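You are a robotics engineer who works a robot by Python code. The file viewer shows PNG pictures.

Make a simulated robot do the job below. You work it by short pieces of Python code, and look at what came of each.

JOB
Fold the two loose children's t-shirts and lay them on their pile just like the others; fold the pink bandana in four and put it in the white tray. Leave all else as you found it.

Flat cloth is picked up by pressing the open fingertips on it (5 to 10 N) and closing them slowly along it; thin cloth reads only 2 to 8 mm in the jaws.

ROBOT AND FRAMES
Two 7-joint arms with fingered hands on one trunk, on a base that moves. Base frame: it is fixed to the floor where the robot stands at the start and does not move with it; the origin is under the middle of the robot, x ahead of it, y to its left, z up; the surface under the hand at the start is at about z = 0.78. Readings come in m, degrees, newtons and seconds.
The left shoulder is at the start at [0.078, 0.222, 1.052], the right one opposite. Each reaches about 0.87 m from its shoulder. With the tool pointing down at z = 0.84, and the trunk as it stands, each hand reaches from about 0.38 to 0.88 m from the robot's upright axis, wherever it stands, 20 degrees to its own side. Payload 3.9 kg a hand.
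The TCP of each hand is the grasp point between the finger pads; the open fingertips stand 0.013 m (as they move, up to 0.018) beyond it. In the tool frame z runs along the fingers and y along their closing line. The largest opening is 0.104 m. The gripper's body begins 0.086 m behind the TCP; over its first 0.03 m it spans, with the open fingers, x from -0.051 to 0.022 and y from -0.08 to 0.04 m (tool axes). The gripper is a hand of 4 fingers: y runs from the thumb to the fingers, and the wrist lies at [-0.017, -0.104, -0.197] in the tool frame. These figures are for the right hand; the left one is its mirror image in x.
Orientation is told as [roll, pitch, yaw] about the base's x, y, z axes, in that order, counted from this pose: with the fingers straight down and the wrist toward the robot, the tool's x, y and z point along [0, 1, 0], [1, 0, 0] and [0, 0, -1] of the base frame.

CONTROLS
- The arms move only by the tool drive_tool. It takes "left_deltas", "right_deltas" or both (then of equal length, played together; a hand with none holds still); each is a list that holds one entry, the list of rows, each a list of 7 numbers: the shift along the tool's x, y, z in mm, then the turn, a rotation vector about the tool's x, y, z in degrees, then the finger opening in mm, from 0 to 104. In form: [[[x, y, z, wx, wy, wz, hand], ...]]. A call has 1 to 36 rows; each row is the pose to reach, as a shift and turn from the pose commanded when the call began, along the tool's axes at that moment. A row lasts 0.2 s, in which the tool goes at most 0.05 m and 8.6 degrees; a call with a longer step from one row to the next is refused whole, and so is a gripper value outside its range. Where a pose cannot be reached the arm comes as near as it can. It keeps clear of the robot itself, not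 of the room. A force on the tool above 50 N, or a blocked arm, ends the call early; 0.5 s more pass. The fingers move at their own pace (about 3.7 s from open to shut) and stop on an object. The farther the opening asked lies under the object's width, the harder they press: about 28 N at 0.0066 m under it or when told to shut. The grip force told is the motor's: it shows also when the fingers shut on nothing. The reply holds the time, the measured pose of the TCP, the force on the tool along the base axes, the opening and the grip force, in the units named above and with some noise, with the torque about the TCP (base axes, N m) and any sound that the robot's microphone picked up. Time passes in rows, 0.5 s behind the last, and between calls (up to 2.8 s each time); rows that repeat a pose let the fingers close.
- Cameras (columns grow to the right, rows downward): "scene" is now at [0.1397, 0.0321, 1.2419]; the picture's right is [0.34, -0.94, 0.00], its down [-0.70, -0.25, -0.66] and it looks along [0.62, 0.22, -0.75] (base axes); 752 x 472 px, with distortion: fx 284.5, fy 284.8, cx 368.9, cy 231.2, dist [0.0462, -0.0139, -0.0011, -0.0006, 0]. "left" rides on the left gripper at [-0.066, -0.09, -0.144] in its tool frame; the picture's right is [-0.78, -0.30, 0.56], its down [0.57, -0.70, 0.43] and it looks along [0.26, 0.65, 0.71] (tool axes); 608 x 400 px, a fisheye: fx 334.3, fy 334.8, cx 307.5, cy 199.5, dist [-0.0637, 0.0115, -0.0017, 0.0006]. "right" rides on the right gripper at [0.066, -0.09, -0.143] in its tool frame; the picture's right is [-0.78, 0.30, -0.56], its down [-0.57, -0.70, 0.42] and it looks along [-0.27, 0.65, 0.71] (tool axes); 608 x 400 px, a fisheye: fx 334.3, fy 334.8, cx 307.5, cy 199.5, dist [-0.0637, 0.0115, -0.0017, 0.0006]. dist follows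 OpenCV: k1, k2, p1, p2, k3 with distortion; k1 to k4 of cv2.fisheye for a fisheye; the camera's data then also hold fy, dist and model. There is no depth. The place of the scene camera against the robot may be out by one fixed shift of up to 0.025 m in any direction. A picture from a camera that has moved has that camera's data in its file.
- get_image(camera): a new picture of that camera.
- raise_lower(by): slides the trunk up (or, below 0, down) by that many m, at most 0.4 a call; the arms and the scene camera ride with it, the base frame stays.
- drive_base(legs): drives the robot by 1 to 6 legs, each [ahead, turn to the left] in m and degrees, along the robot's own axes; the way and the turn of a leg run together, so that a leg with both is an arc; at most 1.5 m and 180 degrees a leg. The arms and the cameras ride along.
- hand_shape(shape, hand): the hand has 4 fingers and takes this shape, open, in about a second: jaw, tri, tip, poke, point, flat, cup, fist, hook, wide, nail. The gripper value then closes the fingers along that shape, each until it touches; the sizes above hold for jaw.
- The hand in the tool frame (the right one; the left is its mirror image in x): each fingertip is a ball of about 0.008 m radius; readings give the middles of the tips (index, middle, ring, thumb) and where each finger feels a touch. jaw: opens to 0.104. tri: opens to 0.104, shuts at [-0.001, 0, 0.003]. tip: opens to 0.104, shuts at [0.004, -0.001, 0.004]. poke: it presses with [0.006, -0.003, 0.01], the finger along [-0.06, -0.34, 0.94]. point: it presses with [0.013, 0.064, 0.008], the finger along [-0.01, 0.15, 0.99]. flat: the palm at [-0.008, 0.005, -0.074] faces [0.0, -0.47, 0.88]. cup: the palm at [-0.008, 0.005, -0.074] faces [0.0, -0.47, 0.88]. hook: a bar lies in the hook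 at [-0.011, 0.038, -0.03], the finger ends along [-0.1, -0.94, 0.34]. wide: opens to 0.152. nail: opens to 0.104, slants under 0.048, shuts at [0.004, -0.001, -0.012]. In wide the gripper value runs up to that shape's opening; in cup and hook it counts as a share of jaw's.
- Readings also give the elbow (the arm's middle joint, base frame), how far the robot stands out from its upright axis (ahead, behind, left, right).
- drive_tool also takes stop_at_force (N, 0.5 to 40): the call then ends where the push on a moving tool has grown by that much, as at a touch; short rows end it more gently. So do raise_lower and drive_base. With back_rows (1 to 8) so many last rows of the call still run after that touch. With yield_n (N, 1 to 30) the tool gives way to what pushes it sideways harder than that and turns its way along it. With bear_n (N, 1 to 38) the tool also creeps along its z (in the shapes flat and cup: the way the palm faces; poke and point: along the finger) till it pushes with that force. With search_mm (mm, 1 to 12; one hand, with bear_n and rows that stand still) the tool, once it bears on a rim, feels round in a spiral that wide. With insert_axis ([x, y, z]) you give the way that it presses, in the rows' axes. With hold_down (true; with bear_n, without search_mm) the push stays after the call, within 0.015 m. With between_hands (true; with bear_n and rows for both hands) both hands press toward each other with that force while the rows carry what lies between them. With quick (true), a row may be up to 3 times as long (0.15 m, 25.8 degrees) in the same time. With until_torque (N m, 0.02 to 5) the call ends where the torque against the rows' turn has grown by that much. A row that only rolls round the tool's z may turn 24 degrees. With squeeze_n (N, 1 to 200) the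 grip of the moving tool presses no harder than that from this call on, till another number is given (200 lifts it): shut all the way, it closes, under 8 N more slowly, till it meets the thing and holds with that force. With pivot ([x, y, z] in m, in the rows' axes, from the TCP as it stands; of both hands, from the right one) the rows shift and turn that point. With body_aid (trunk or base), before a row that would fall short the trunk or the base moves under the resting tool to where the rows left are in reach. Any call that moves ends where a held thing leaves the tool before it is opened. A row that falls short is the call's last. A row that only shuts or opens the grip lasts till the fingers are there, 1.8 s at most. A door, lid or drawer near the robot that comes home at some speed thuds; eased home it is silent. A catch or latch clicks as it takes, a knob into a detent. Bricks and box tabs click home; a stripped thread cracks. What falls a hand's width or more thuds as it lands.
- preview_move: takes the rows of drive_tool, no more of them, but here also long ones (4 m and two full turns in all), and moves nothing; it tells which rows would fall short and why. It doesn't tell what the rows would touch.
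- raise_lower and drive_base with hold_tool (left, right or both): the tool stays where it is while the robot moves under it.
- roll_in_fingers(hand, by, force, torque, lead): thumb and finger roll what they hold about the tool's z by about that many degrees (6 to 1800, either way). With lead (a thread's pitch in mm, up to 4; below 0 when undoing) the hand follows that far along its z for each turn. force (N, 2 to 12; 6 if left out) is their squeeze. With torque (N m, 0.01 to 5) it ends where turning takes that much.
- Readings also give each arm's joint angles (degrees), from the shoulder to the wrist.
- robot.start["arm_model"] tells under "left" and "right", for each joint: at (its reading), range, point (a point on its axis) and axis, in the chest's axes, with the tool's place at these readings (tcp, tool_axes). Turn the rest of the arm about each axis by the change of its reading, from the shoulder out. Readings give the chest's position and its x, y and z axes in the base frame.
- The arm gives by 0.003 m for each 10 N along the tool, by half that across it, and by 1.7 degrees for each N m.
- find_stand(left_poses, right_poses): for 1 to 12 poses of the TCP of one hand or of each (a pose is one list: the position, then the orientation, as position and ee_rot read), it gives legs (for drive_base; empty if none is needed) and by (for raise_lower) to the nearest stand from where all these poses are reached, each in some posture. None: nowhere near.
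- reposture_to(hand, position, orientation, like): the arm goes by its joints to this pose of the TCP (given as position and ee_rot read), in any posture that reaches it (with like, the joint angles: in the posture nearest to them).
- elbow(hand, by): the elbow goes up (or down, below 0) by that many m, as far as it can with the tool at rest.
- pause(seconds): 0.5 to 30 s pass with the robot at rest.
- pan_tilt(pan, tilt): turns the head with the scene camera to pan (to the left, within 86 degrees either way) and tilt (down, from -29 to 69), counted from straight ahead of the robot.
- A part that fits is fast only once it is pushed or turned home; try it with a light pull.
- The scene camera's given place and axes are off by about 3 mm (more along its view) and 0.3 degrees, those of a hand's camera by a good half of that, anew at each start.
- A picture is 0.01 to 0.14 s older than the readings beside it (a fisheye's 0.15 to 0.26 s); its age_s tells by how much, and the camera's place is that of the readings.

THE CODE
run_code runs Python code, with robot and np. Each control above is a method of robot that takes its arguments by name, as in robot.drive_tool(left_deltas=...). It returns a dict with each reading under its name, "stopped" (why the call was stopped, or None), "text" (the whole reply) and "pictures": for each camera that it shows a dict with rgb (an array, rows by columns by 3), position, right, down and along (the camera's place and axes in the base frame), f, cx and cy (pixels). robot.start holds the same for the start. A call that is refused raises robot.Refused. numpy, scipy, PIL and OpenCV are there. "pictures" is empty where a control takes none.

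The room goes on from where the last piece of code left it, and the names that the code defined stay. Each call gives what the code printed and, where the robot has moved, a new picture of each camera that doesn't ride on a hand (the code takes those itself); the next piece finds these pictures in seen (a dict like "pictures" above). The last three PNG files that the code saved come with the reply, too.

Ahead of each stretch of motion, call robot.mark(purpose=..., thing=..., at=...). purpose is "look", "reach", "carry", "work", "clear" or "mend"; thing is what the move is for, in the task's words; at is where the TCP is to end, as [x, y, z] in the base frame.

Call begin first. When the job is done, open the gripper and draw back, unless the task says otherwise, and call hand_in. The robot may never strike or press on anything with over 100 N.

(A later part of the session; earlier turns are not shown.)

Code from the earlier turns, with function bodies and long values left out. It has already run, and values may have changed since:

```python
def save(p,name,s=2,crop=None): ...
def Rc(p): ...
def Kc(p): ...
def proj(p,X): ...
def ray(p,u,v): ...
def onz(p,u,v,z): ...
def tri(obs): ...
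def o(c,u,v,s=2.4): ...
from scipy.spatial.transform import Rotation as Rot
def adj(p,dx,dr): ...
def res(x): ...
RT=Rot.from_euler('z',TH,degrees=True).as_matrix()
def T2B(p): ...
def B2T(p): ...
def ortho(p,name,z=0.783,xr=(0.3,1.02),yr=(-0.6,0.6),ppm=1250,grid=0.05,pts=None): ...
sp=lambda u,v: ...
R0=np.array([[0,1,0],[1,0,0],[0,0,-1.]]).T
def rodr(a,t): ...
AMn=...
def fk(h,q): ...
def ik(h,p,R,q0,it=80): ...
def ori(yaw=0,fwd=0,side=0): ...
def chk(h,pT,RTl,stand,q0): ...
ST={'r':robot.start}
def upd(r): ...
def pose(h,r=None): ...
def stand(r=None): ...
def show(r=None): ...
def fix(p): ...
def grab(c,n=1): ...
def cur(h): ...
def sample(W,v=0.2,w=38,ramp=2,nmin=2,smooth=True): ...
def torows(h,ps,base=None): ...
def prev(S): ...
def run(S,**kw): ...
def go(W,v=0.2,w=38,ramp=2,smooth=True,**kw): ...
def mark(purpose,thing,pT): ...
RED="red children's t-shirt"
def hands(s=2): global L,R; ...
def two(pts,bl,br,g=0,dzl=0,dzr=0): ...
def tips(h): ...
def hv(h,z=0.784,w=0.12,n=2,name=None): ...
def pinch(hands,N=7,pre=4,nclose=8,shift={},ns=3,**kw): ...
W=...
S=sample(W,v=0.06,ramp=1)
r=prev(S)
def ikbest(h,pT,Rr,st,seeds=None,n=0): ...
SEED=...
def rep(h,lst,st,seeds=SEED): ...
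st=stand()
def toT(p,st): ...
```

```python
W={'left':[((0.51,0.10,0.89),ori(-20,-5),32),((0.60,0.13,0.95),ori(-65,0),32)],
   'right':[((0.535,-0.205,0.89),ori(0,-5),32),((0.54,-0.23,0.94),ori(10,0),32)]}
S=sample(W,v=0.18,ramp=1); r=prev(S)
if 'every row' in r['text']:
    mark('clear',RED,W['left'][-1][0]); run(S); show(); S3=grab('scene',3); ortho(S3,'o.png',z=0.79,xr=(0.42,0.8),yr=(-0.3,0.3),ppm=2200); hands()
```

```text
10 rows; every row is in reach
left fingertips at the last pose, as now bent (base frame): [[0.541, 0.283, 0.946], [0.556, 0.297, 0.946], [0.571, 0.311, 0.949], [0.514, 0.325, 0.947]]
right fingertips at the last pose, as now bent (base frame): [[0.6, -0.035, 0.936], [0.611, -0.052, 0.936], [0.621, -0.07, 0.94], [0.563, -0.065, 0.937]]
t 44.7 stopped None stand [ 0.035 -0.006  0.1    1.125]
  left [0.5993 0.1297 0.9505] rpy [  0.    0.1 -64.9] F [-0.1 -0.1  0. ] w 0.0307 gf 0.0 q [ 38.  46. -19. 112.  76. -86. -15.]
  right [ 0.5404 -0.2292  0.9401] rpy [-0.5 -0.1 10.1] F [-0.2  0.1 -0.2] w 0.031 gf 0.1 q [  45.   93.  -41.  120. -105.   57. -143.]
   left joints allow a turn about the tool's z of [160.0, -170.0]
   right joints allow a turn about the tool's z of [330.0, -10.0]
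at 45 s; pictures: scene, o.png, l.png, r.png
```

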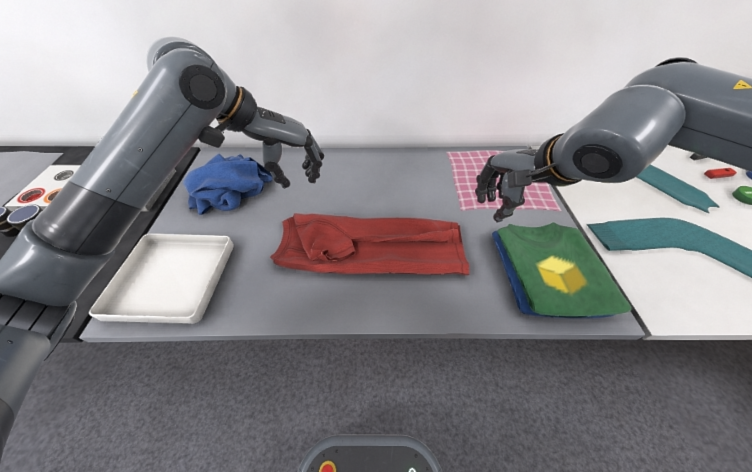

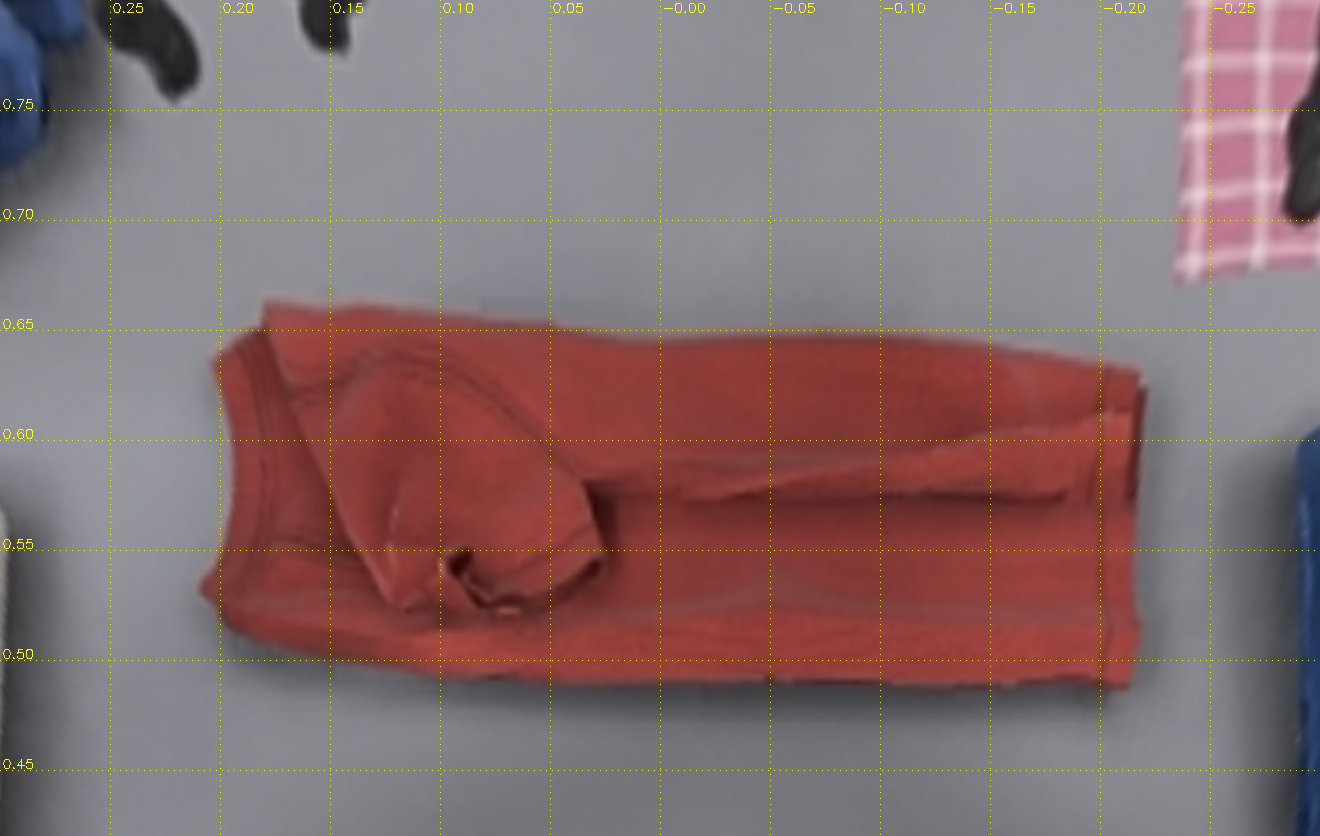

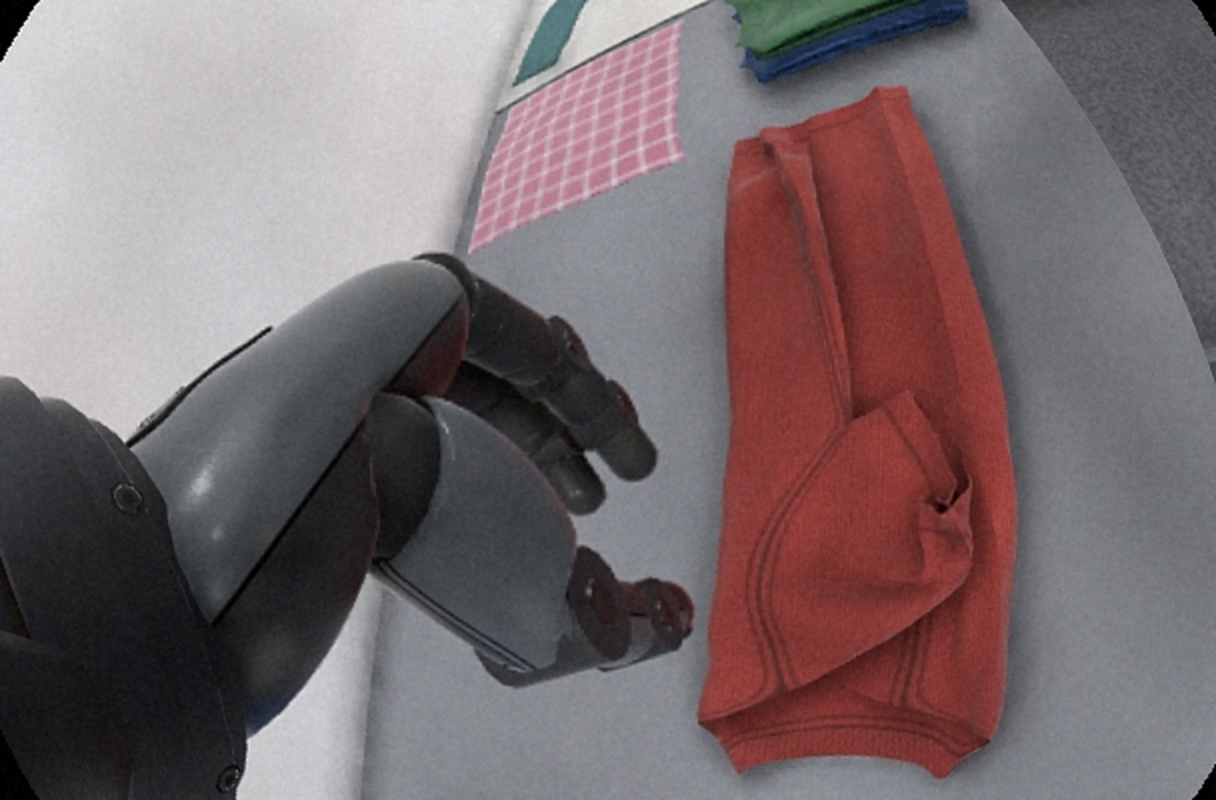

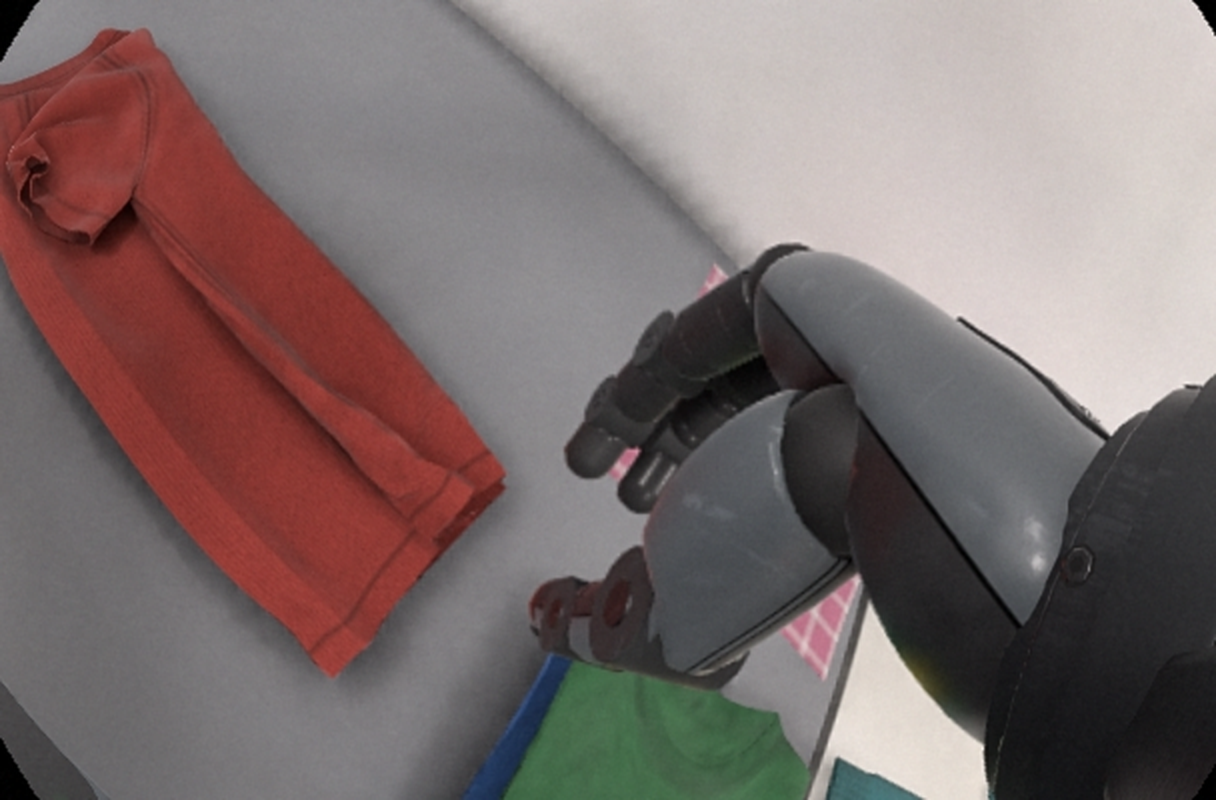

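```python
def eul(Rr): return [float(x) for x in Rot.from_matrix(RT@Rr@R0.T).as_euler('xyz',degrees=True)]
mark('reach',RED,(0.505,-0.204,0.89))
try:
    r=upd(robot.reposture_to(hand='right',position=[float(x) for x in T2B((0.505,-0.204,0.89))],orientation=eul(ori(90)),like=[22,58,-22,117,95,-80,-46])); show()
except robot.Refused as e: print('refused',e)
```

```text
t 49.6 stopped None stand [ 0.035 -0.006  0.1    1.125]
  left [0.5996 0.13   0.95  ] rpy [  0.    0.1 -64.7] F [ 0.1  0.1 -0.4] w 0.0307 gf 0.0 q [ 38.  46. -19. 112.  76. -86. -15.]
  right [ 0.5051 -0.2034  0.8894] rpy [-0.2  0.  90. ] F [-0.3  0.2  0. ] w 0.031 gf 0.2 q [ 22.  62. -15. 120.  99. -82. -45.]
at 50 s; pictures: scene
```

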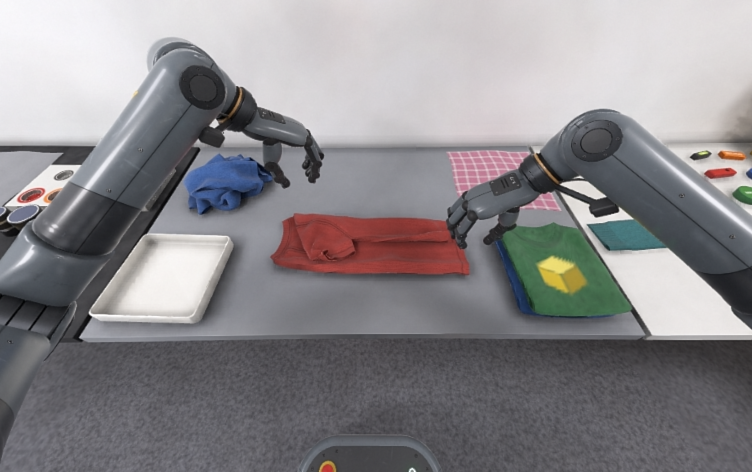

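```python
W={'left':[((0.62,-0.07,0.915),ori(-85),32),((0.617,-0.19,0.86),ori(-90),32),((0.616,-0.204,0.825),ori(-90),31)],
   'right':[((0.505,-0.204,0.86),ori(90),32),((0.505,-0.204,0.84),ori(90),32),((0.505,-0.204,0.825),ori(90),31)]}
S=sample(W,v=[0.2,0.2,0.1],ramp=1); r=prev(S)
if 'every row' in r['text']:
    mark('reach',RED,W['left'][-1][0]); run(S); show(); L=hv('left',z=0.788,w=0.1); R=hv('right',z=0.788,w=0.1)
```

```text
11 rows; every row is in reach
left fingertips at the last pose, as now bent (base frame): [[0.646, -0.032, 0.821], [0.665, -0.026, 0.821], [0.685, -0.019, 0.824], [0.64, 0.018, 0.822]]
right fingertips at the last pose, as now bent (base frame): [[0.527, -0.021, 0.822], [0.546, -0.014, 0.822], [0.566, -0.008, 0.825], [0.55, -0.063, 0.823]]
t 52.4 stopped None stand [ 0.035 -0.006  0.1    1.125]
  left [ 0.6144 -0.2041  0.8241] rpy [ -0.1   0.  -90. ] F [-0.2  0.1 -0.3] w 0.0314 gf 0.1 q [ 65.   1. -48.  58.  70. -67. -36.]
  right [ 0.5047 -0.2041  0.8248] rpy [ 0.3  0.  89.9] F [-0.1  0.1  0.4] w 0.031 gf 0.1 q [ 19.  60. -20. 117.  93. -78. -50.]
   left joints allow a turn about the tool's z of [20.0, -70.0]
   right joints allow a turn about the tool's z of [130.0, -70.0]
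at 52 s; pictures: scene, lo.png, ro.png
```

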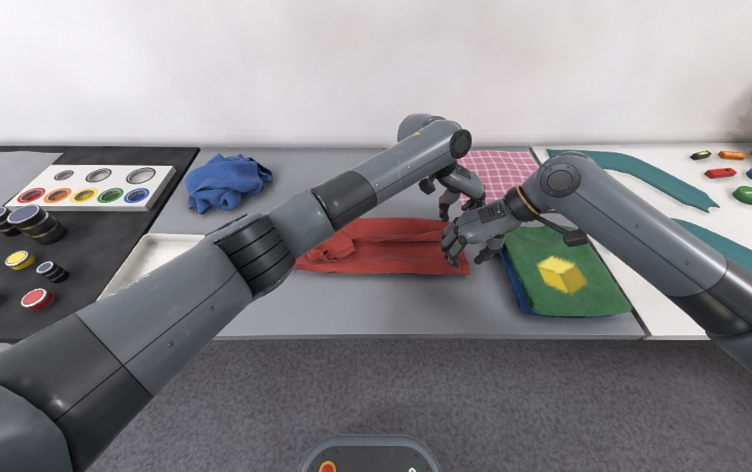

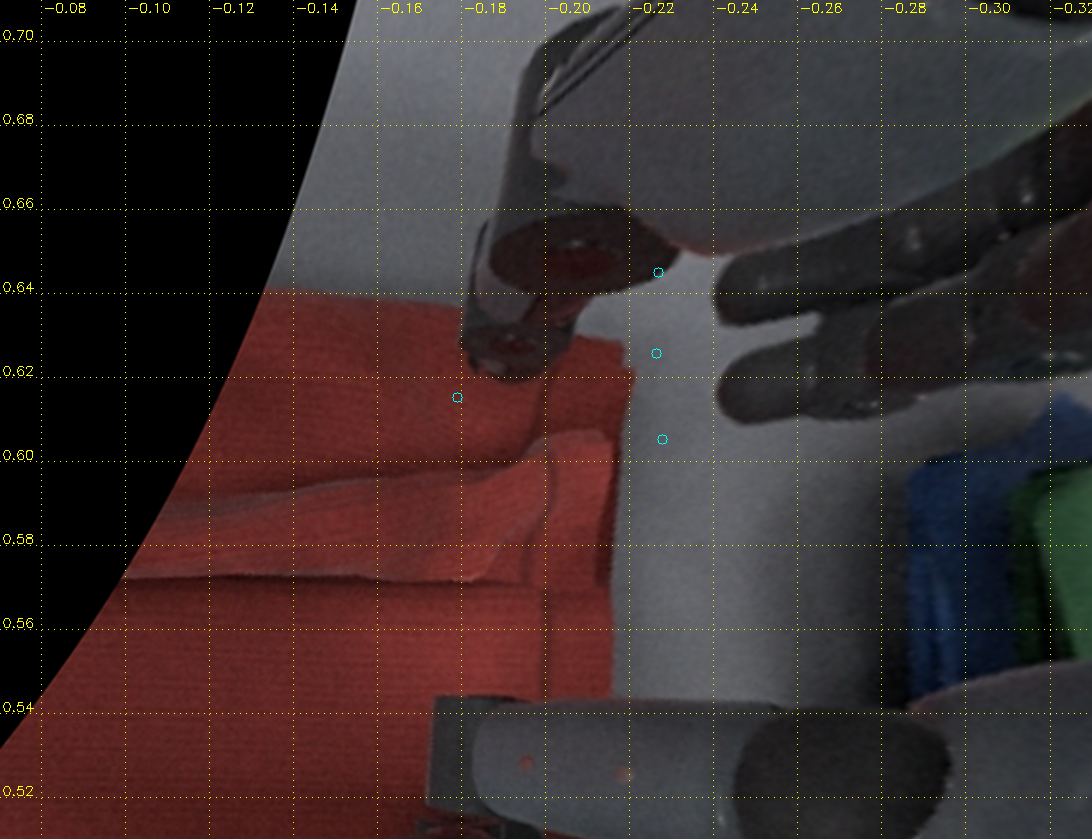

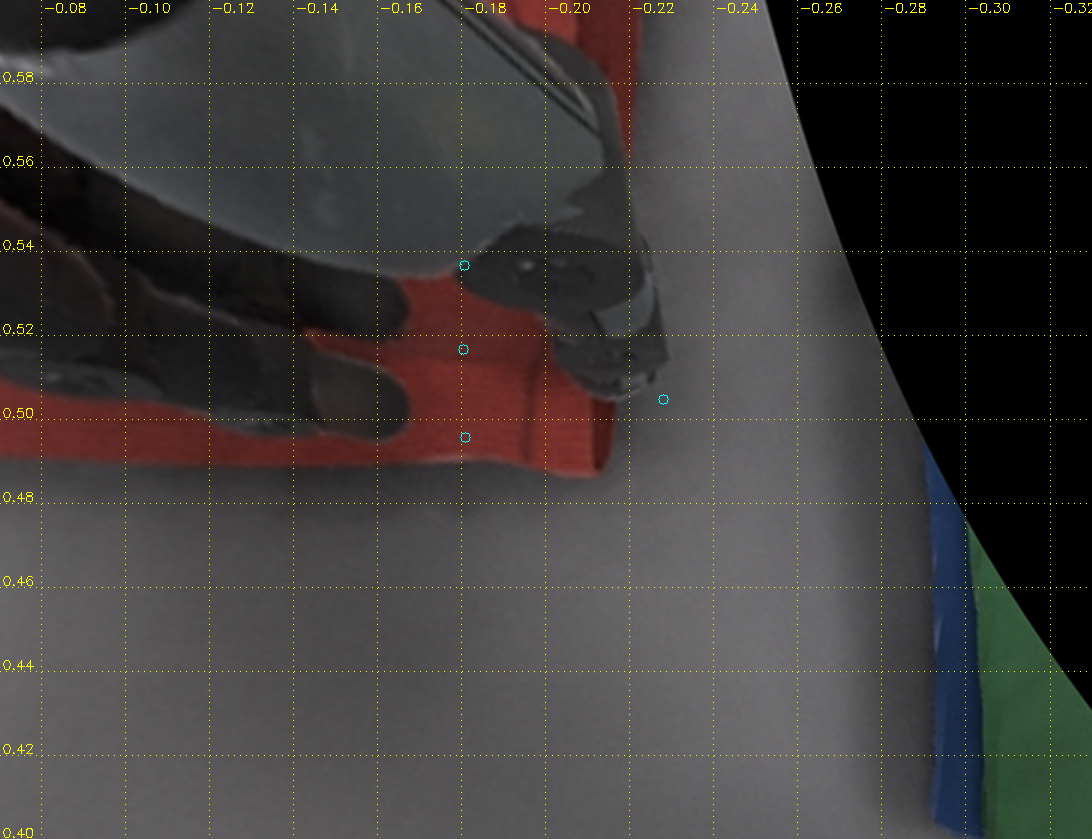

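```python
mark('reach',RED,(0.614,-0.204,0.793))
r=pinch(['left','right'],shift={'left':(0,0,-0.02),'right':(-0.002,0.001,-0.018)}); show(); hands()
```

```text
t 57.1 stopped None stand [ 0.033 -0.005  0.1    1.125]
  left [ 0.6143 -0.2045  0.7917] rpy [  0.1  -0.3 -90. ] F [0.9 1.4 8.1] w 0.0074 gf 28.3 q [ 63.  -1. -48.  54.  70. -64. -39.]
  right [ 0.5024 -0.2028  0.797 ] rpy [-0.2 -0.1 89.9] F [0.  1.8 8.6] w 0.007 gf 27.9 q [ 17.  58. -23. 116.  90. -76. -52.]
   left_mean force [0.04, 0.31, 5.81]
   right_mean force [-0.06, 0.86, 6.12]
   left joints allow a turn about the tool's z of [10.0, -70.0]
   right joints allow a turn about the tool's z of [160.0, -60.0]
at 57 s; pictures: scene, l.png, r.png
```

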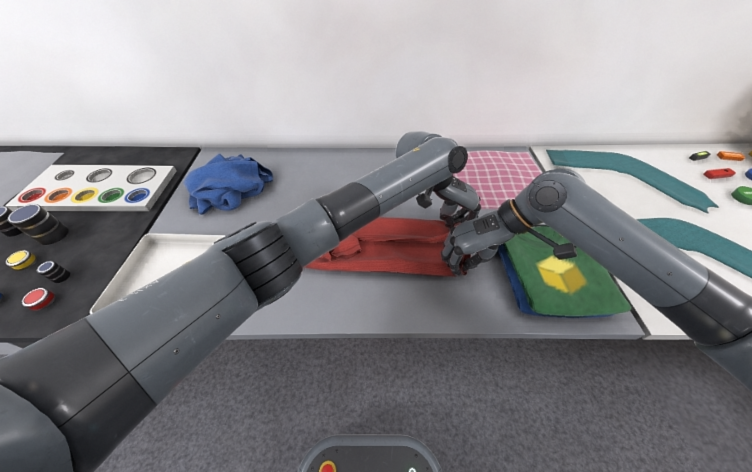

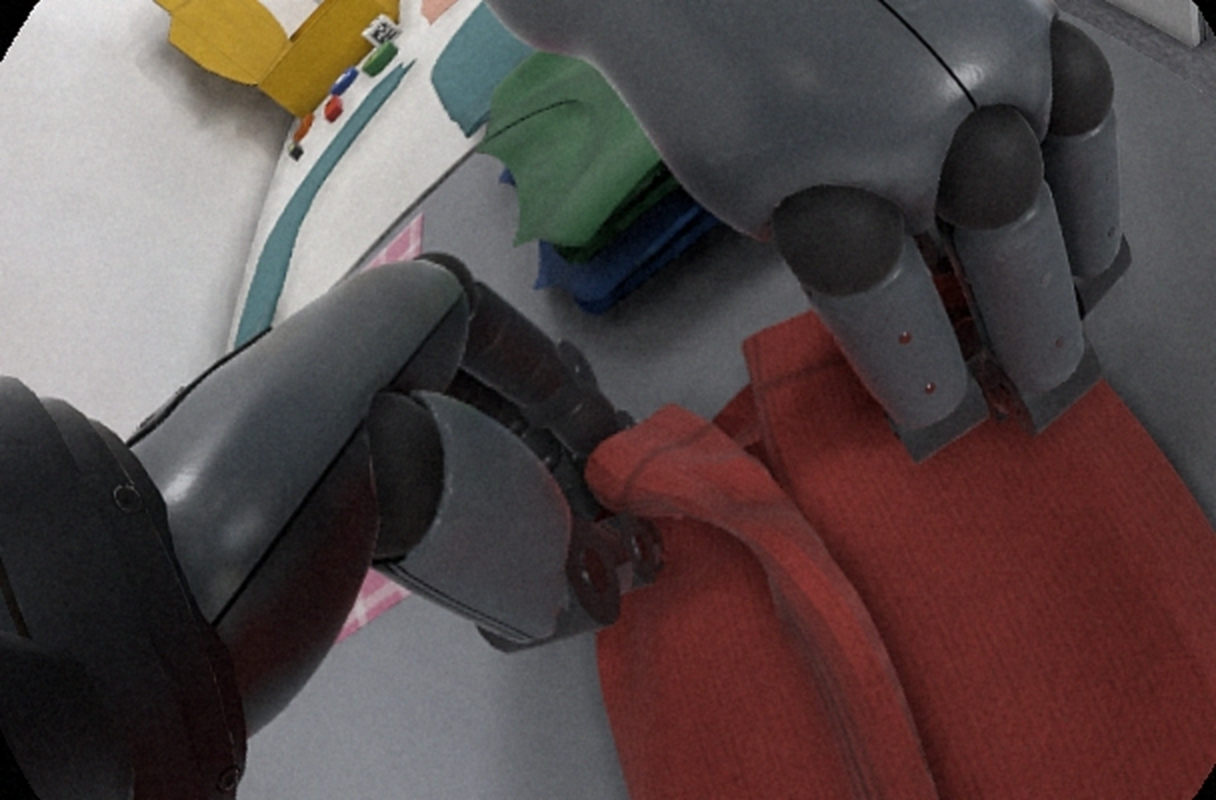

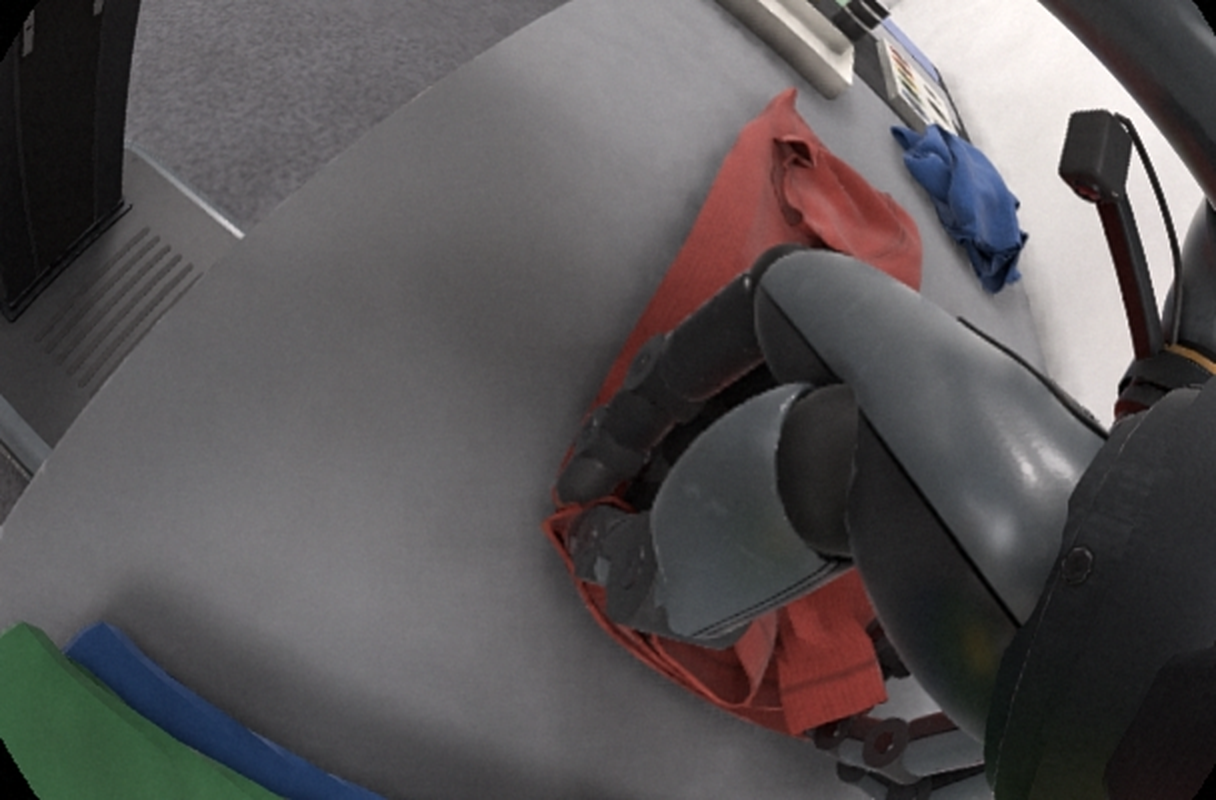

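```python
def pair(pts,g=0): return {'left':[((al,b,z-0.002),ori(-90,0,s),g) for al,ar,b,z,s in pts],'right':[((ar,b,z+0.003),ori(90,0,s),g) for al,ar,b,z,s in pts]}
W=pair([(0.616,0.502,-0.193,0.83,0),(0.621,0.503,-0.14,0.885,0),(0.626,0.505,-0.06,0.925,-5)])
S=sample(W,v=[0.08,0.11,0.11],ramp=1); r=prev(S)
if 'every row' in r['text']:
    mark('work',RED,(0.635,0.15,0.83)); run(S); show(); S3=grab('scene',2); save(S3,'s.png',5,(240,120,520,300)); hands()
```

```text
11 rows; every row is in reach
left fingertips at the last pose, as now bent (base frame): [[0.612, 0.12, 0.916], [0.63, 0.126, 0.917], [0.646, 0.137, 0.919], [0.613, 0.138, 0.919]]
right fingertips at the last pose, as now bent (base frame): [[0.489, 0.105, 0.919], [0.508, 0.11, 0.921], [0.526, 0.114, 0.923], [0.502, 0.094, 0.924]]
t 59.8 stopped None stand [ 0.035 -0.006  0.1    1.124]
  left [ 0.6272 -0.0598  0.9189] rpy [  0.1  -4.5 -90.2] F [-0.5  0.3 -0.3] w 0.0054 gf 27.8 q [ 57.  24. -36.  85.  80. -80. -35.]
  right [ 0.5056 -0.06    0.9237] rpy [ 0.1  5.1 90.2] F [ 0.1 -0.3  0.2] w 0.0042 gf 28.2 q [ 44.  47. -34. 122.  85. -85. -22.]
   left joints allow a turn about the tool's z of [60.0, -70.0]
   right joints allow a turn about the tool's z of [140.0, -80.0]
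at 60 s; pictures: scene, s.png, l.png, r.png
```

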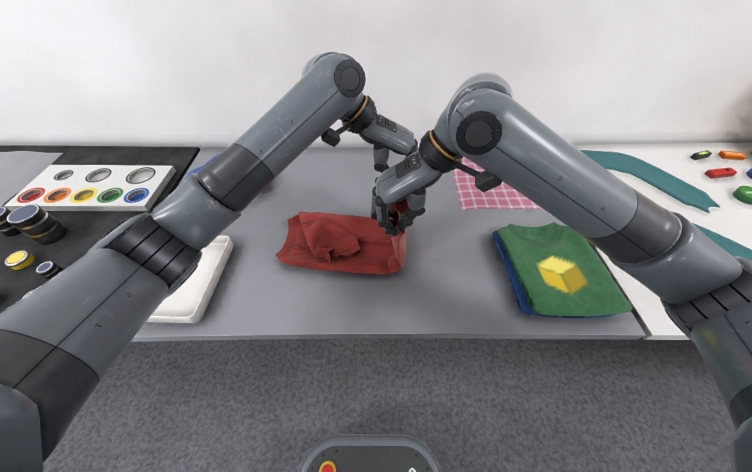

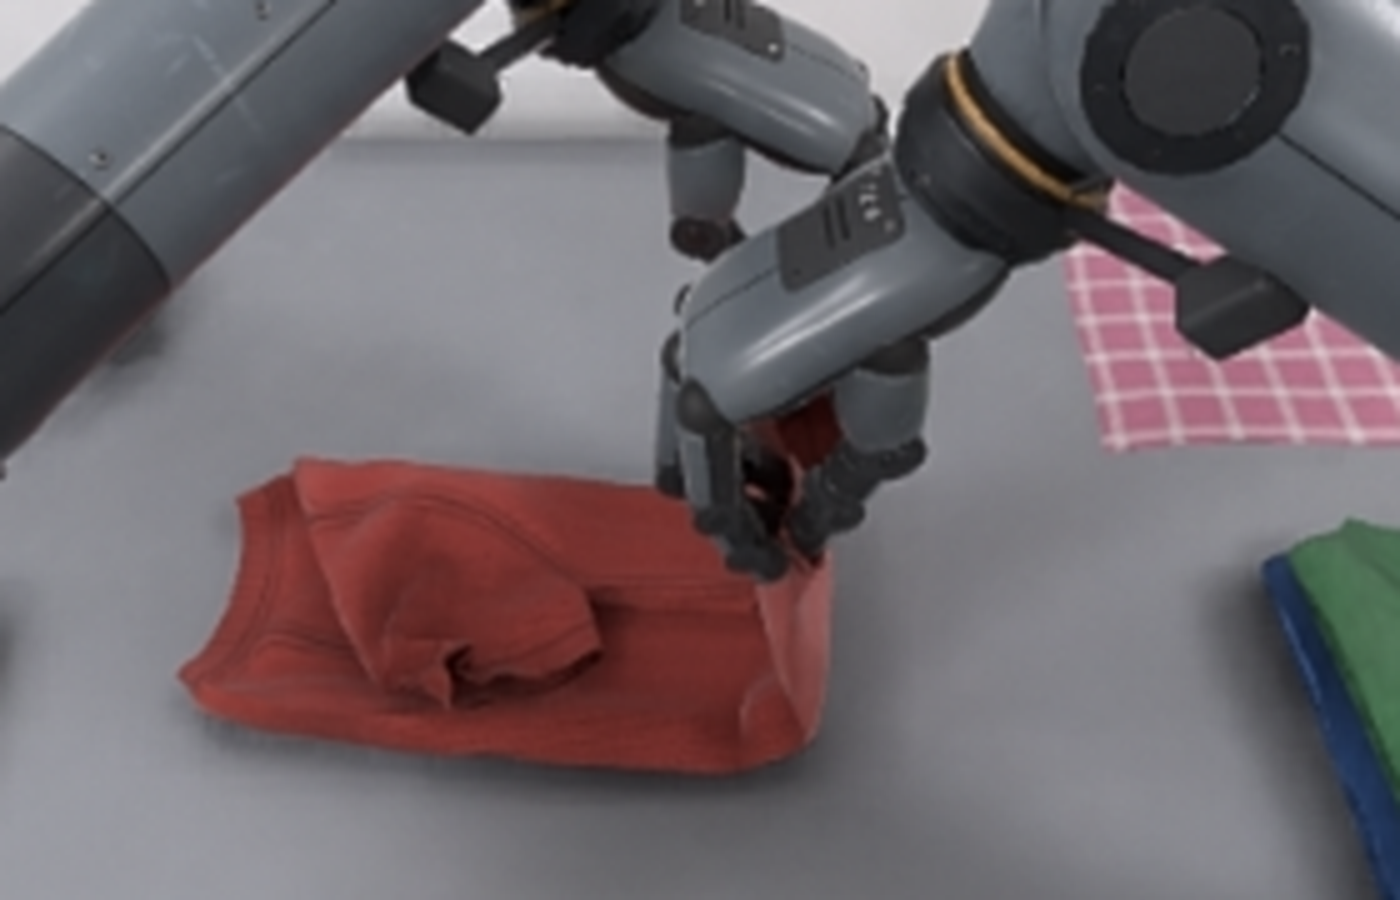

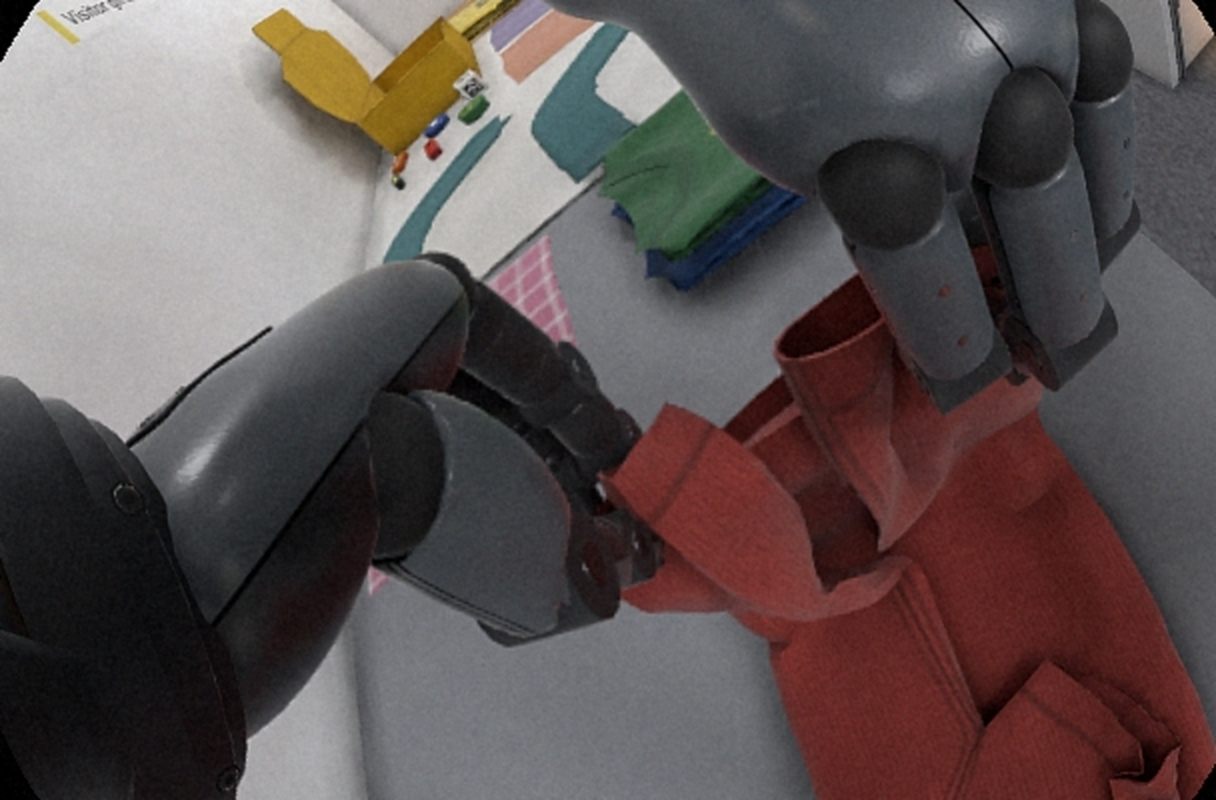

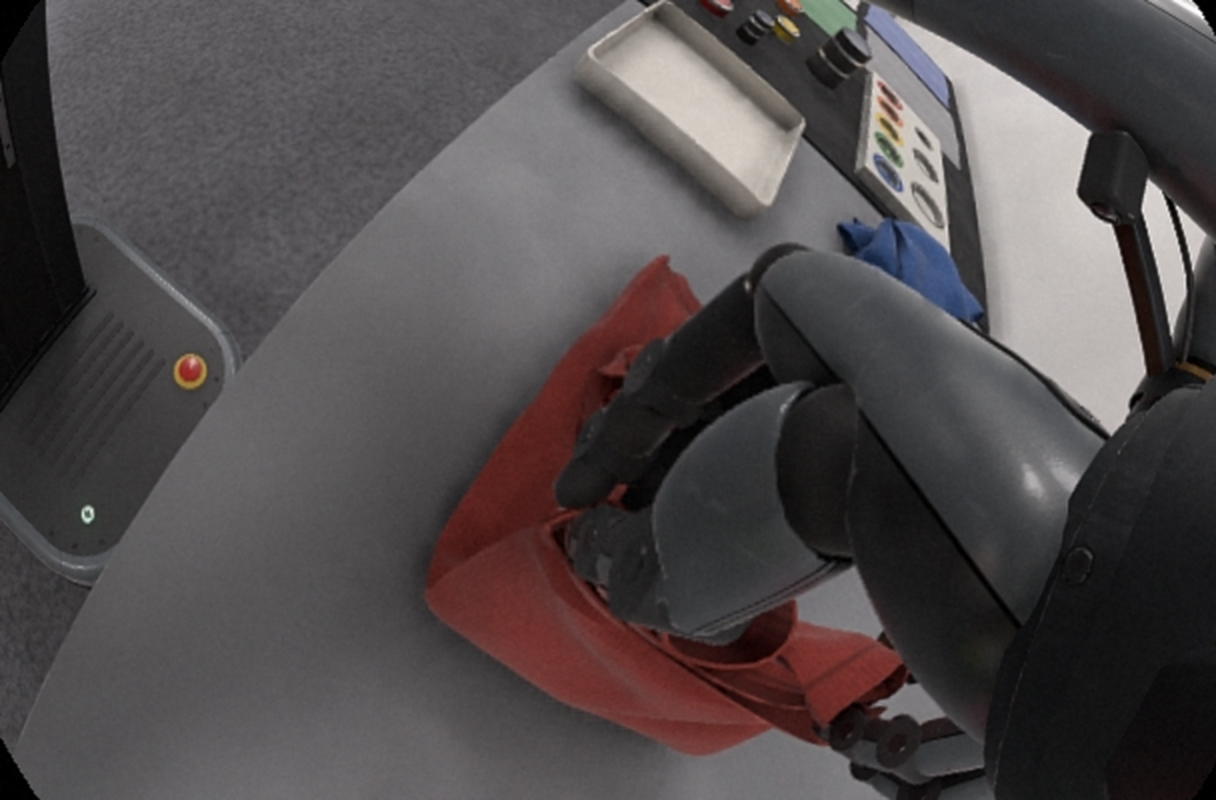

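```python
W=pair([(0.631,0.508,0.02,0.922,-12),(0.635,0.511,0.095,0.882,-20),(0.637,0.513,0.142,0.828,-27)])
S=sample(W,v=[0.11,0.11,0.08],ramp=1); r=prev(S)
if 'every row' in r['text']:
    run(S); show(); S3=grab('scene',2); ortho(S3,'o.png',z=0.795,xr=(0.42,0.8),yr=(-0.2,0.3),ppm=2200); hands()
```

```text
13 rows; every row is in reach
left fingertips at the last pose, as now bent (base frame): [[0.559, 0.315, 0.828], [0.577, 0.322, 0.827], [0.593, 0.333, 0.828], [0.561, 0.332, 0.824]]
right fingertips at the last pose, as now bent (base frame): [[0.435, 0.297, 0.822], [0.453, 0.302, 0.824], [0.472, 0.306, 0.828], [0.447, 0.29, 0.832]]
t 63.0 stopped None stand [ 0.035 -0.006  0.1    1.124]
  left [0.6368 0.1416 0.8255] rpy [ -0.2 -27.1 -89.9] F [-0.3 -0.1 -0.3] w 0.0029 gf 28.2 q [ 35.  34. -13.  74. 101. -85. -72.]
  right [0.513  0.142  0.8311] rpy [ 0.1 26.9 90.2] F [0.6 0.9 0.8] w 0.0042 gf 27.9 q [ 69.   9. -65.  82.  68. -86.  -9.]
   left joints allow a turn about the tool's z of [110.0, -70.0]
   right joints allow a turn about the tool's z of [120.0, -50.0]
at 64 s; pictures: scene, o.png, l.png, r.png
```

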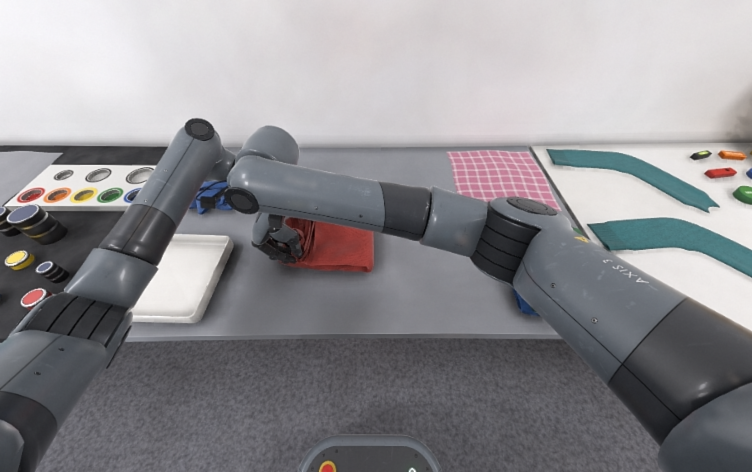

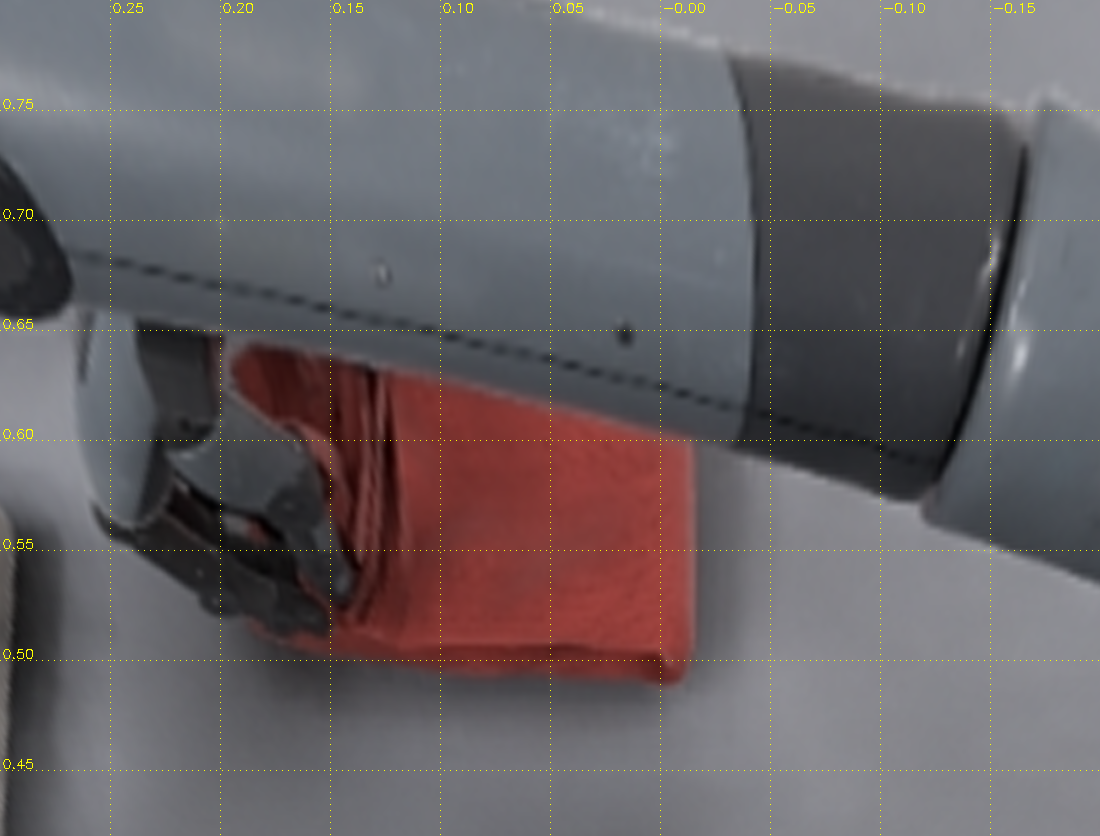

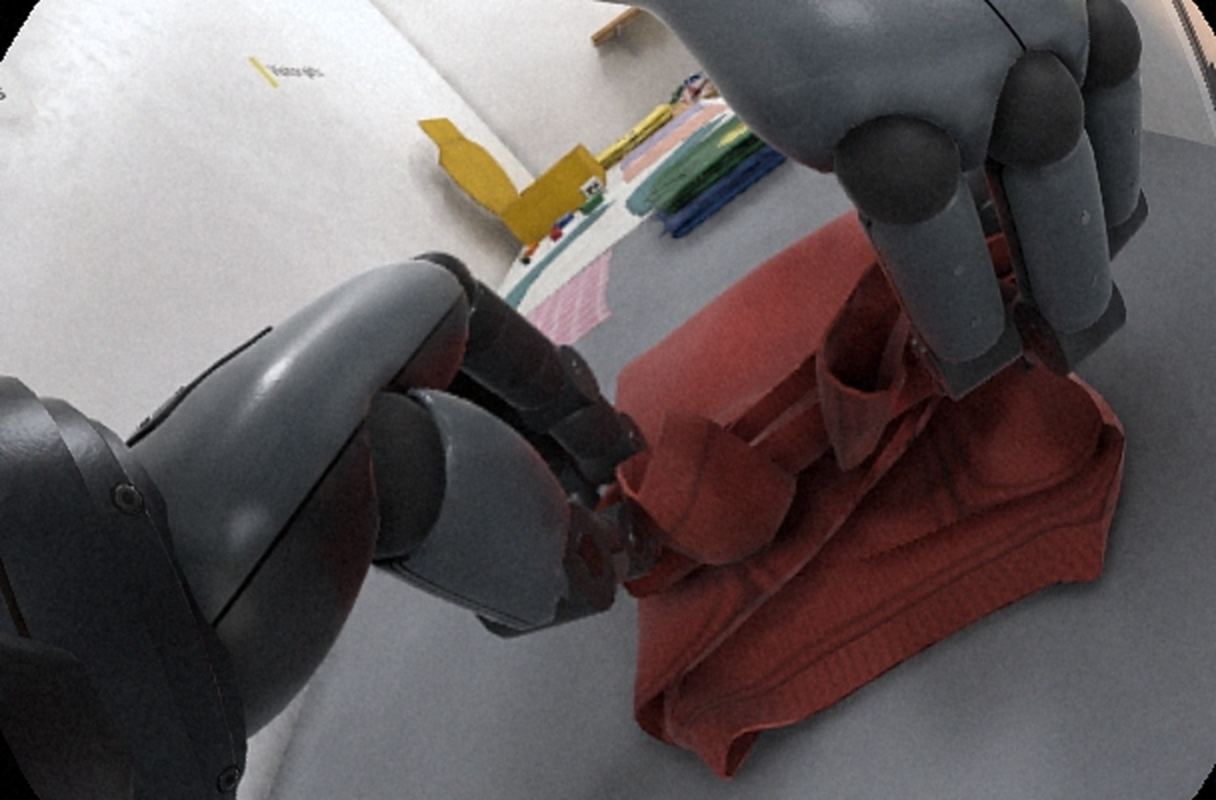

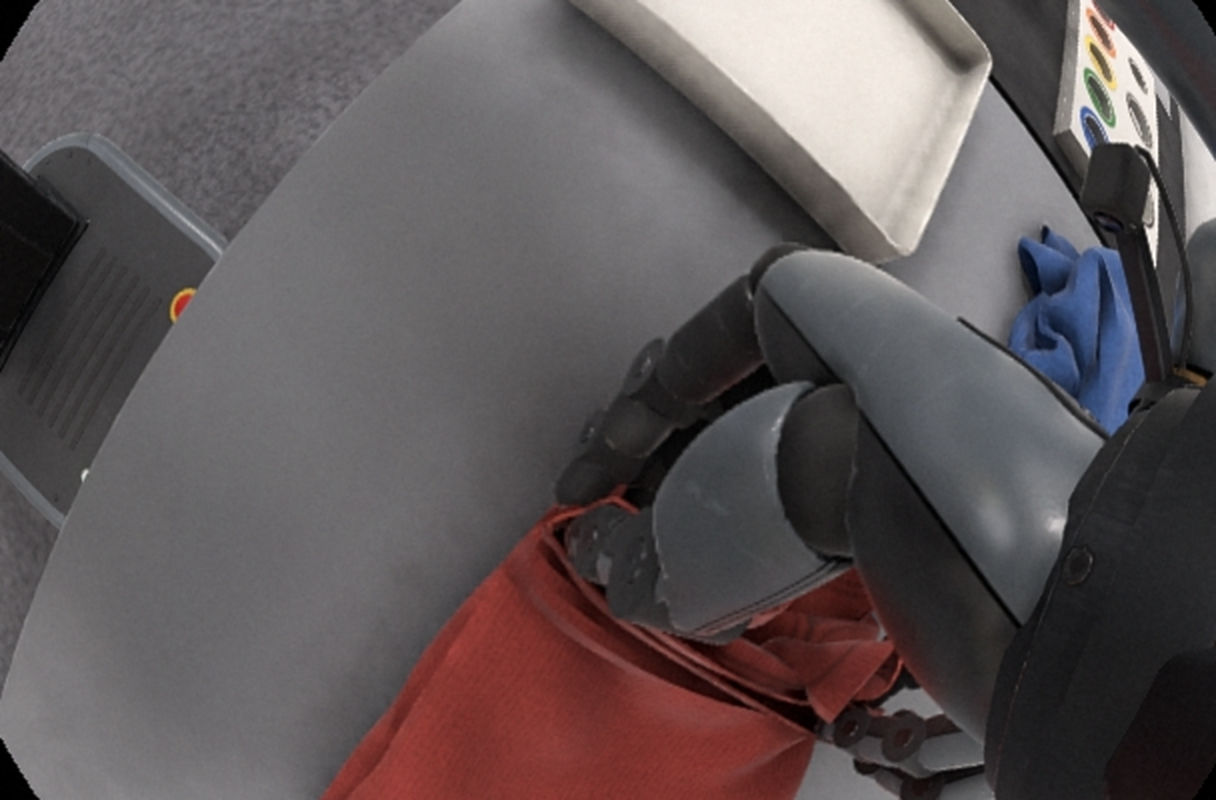

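```python
def pairg(pts): return {'left':[((al,b,z-0.002),ori(-90,0,s),g) for al,ar,b,z,s,g in pts],'right':[((ar,b,z+0.003),ori(90,0,s),g) for al,ar,b,z,s,g in pts]}
W=pairg([(0.637,0.513,0.158,0.821,-24,0),(0.636,0.514,0.166,0.819,-10,22),(0.634,0.517,0.195,0.816,5,30),(0.634,0.517,0.228,0.816,8,30),(0.634,0.517,0.235,0.845,5,32)])
S=sample(W,v=0.06,ramp=1); r=prev(S)
if 'every row' in r['text']:
    mark('work',RED,W['left'][-1][0]); run(S); show(); S3=grab('scene',2); ortho(S3,'o.png',z=0.795,xr=(0.42,0.8),yr=(-0.2,0.3),ppm=2200); hands()
```

```text
14 rows; every row is in reach
left fingertips at the last pose, as now bent (base frame): [[0.528, 0.403, 0.837], [0.545, 0.412, 0.838], [0.562, 0.423, 0.843], [0.531, 0.419, 0.842]]
right fingertips at the last pose, as now bent (base frame): [[0.41, 0.39, 0.845], [0.429, 0.395, 0.846], [0.448, 0.396, 0.848], [0.423, 0.38, 0.848]]
t 67.0 stopped None stand [ 0.035 -0.006  0.1    1.124]
  left [0.6345 0.2344 0.8431] rpy [  0.2   5.  -90. ] F [ 0.1 -0.1 -0.2] w 0.0304 gf 0.0 q [ 41.  46. -24.  84.  86. -91. -61.]
  right [0.5179 0.2344 0.8475] rpy [ 0.5 -5.  89.6] F [-0.1 -0.1  0. ] w 0.032 gf 0.0 q [ 59.   7. -57.  85.  66. -62. -15.]
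   left joints allow a turn about the tool's z of [120.0, -70.0]
   right joints allow a turn about the tool's z of [90.0, -50.0]
at 67 s; pictures: scene, o.png, l.png, r.png
```

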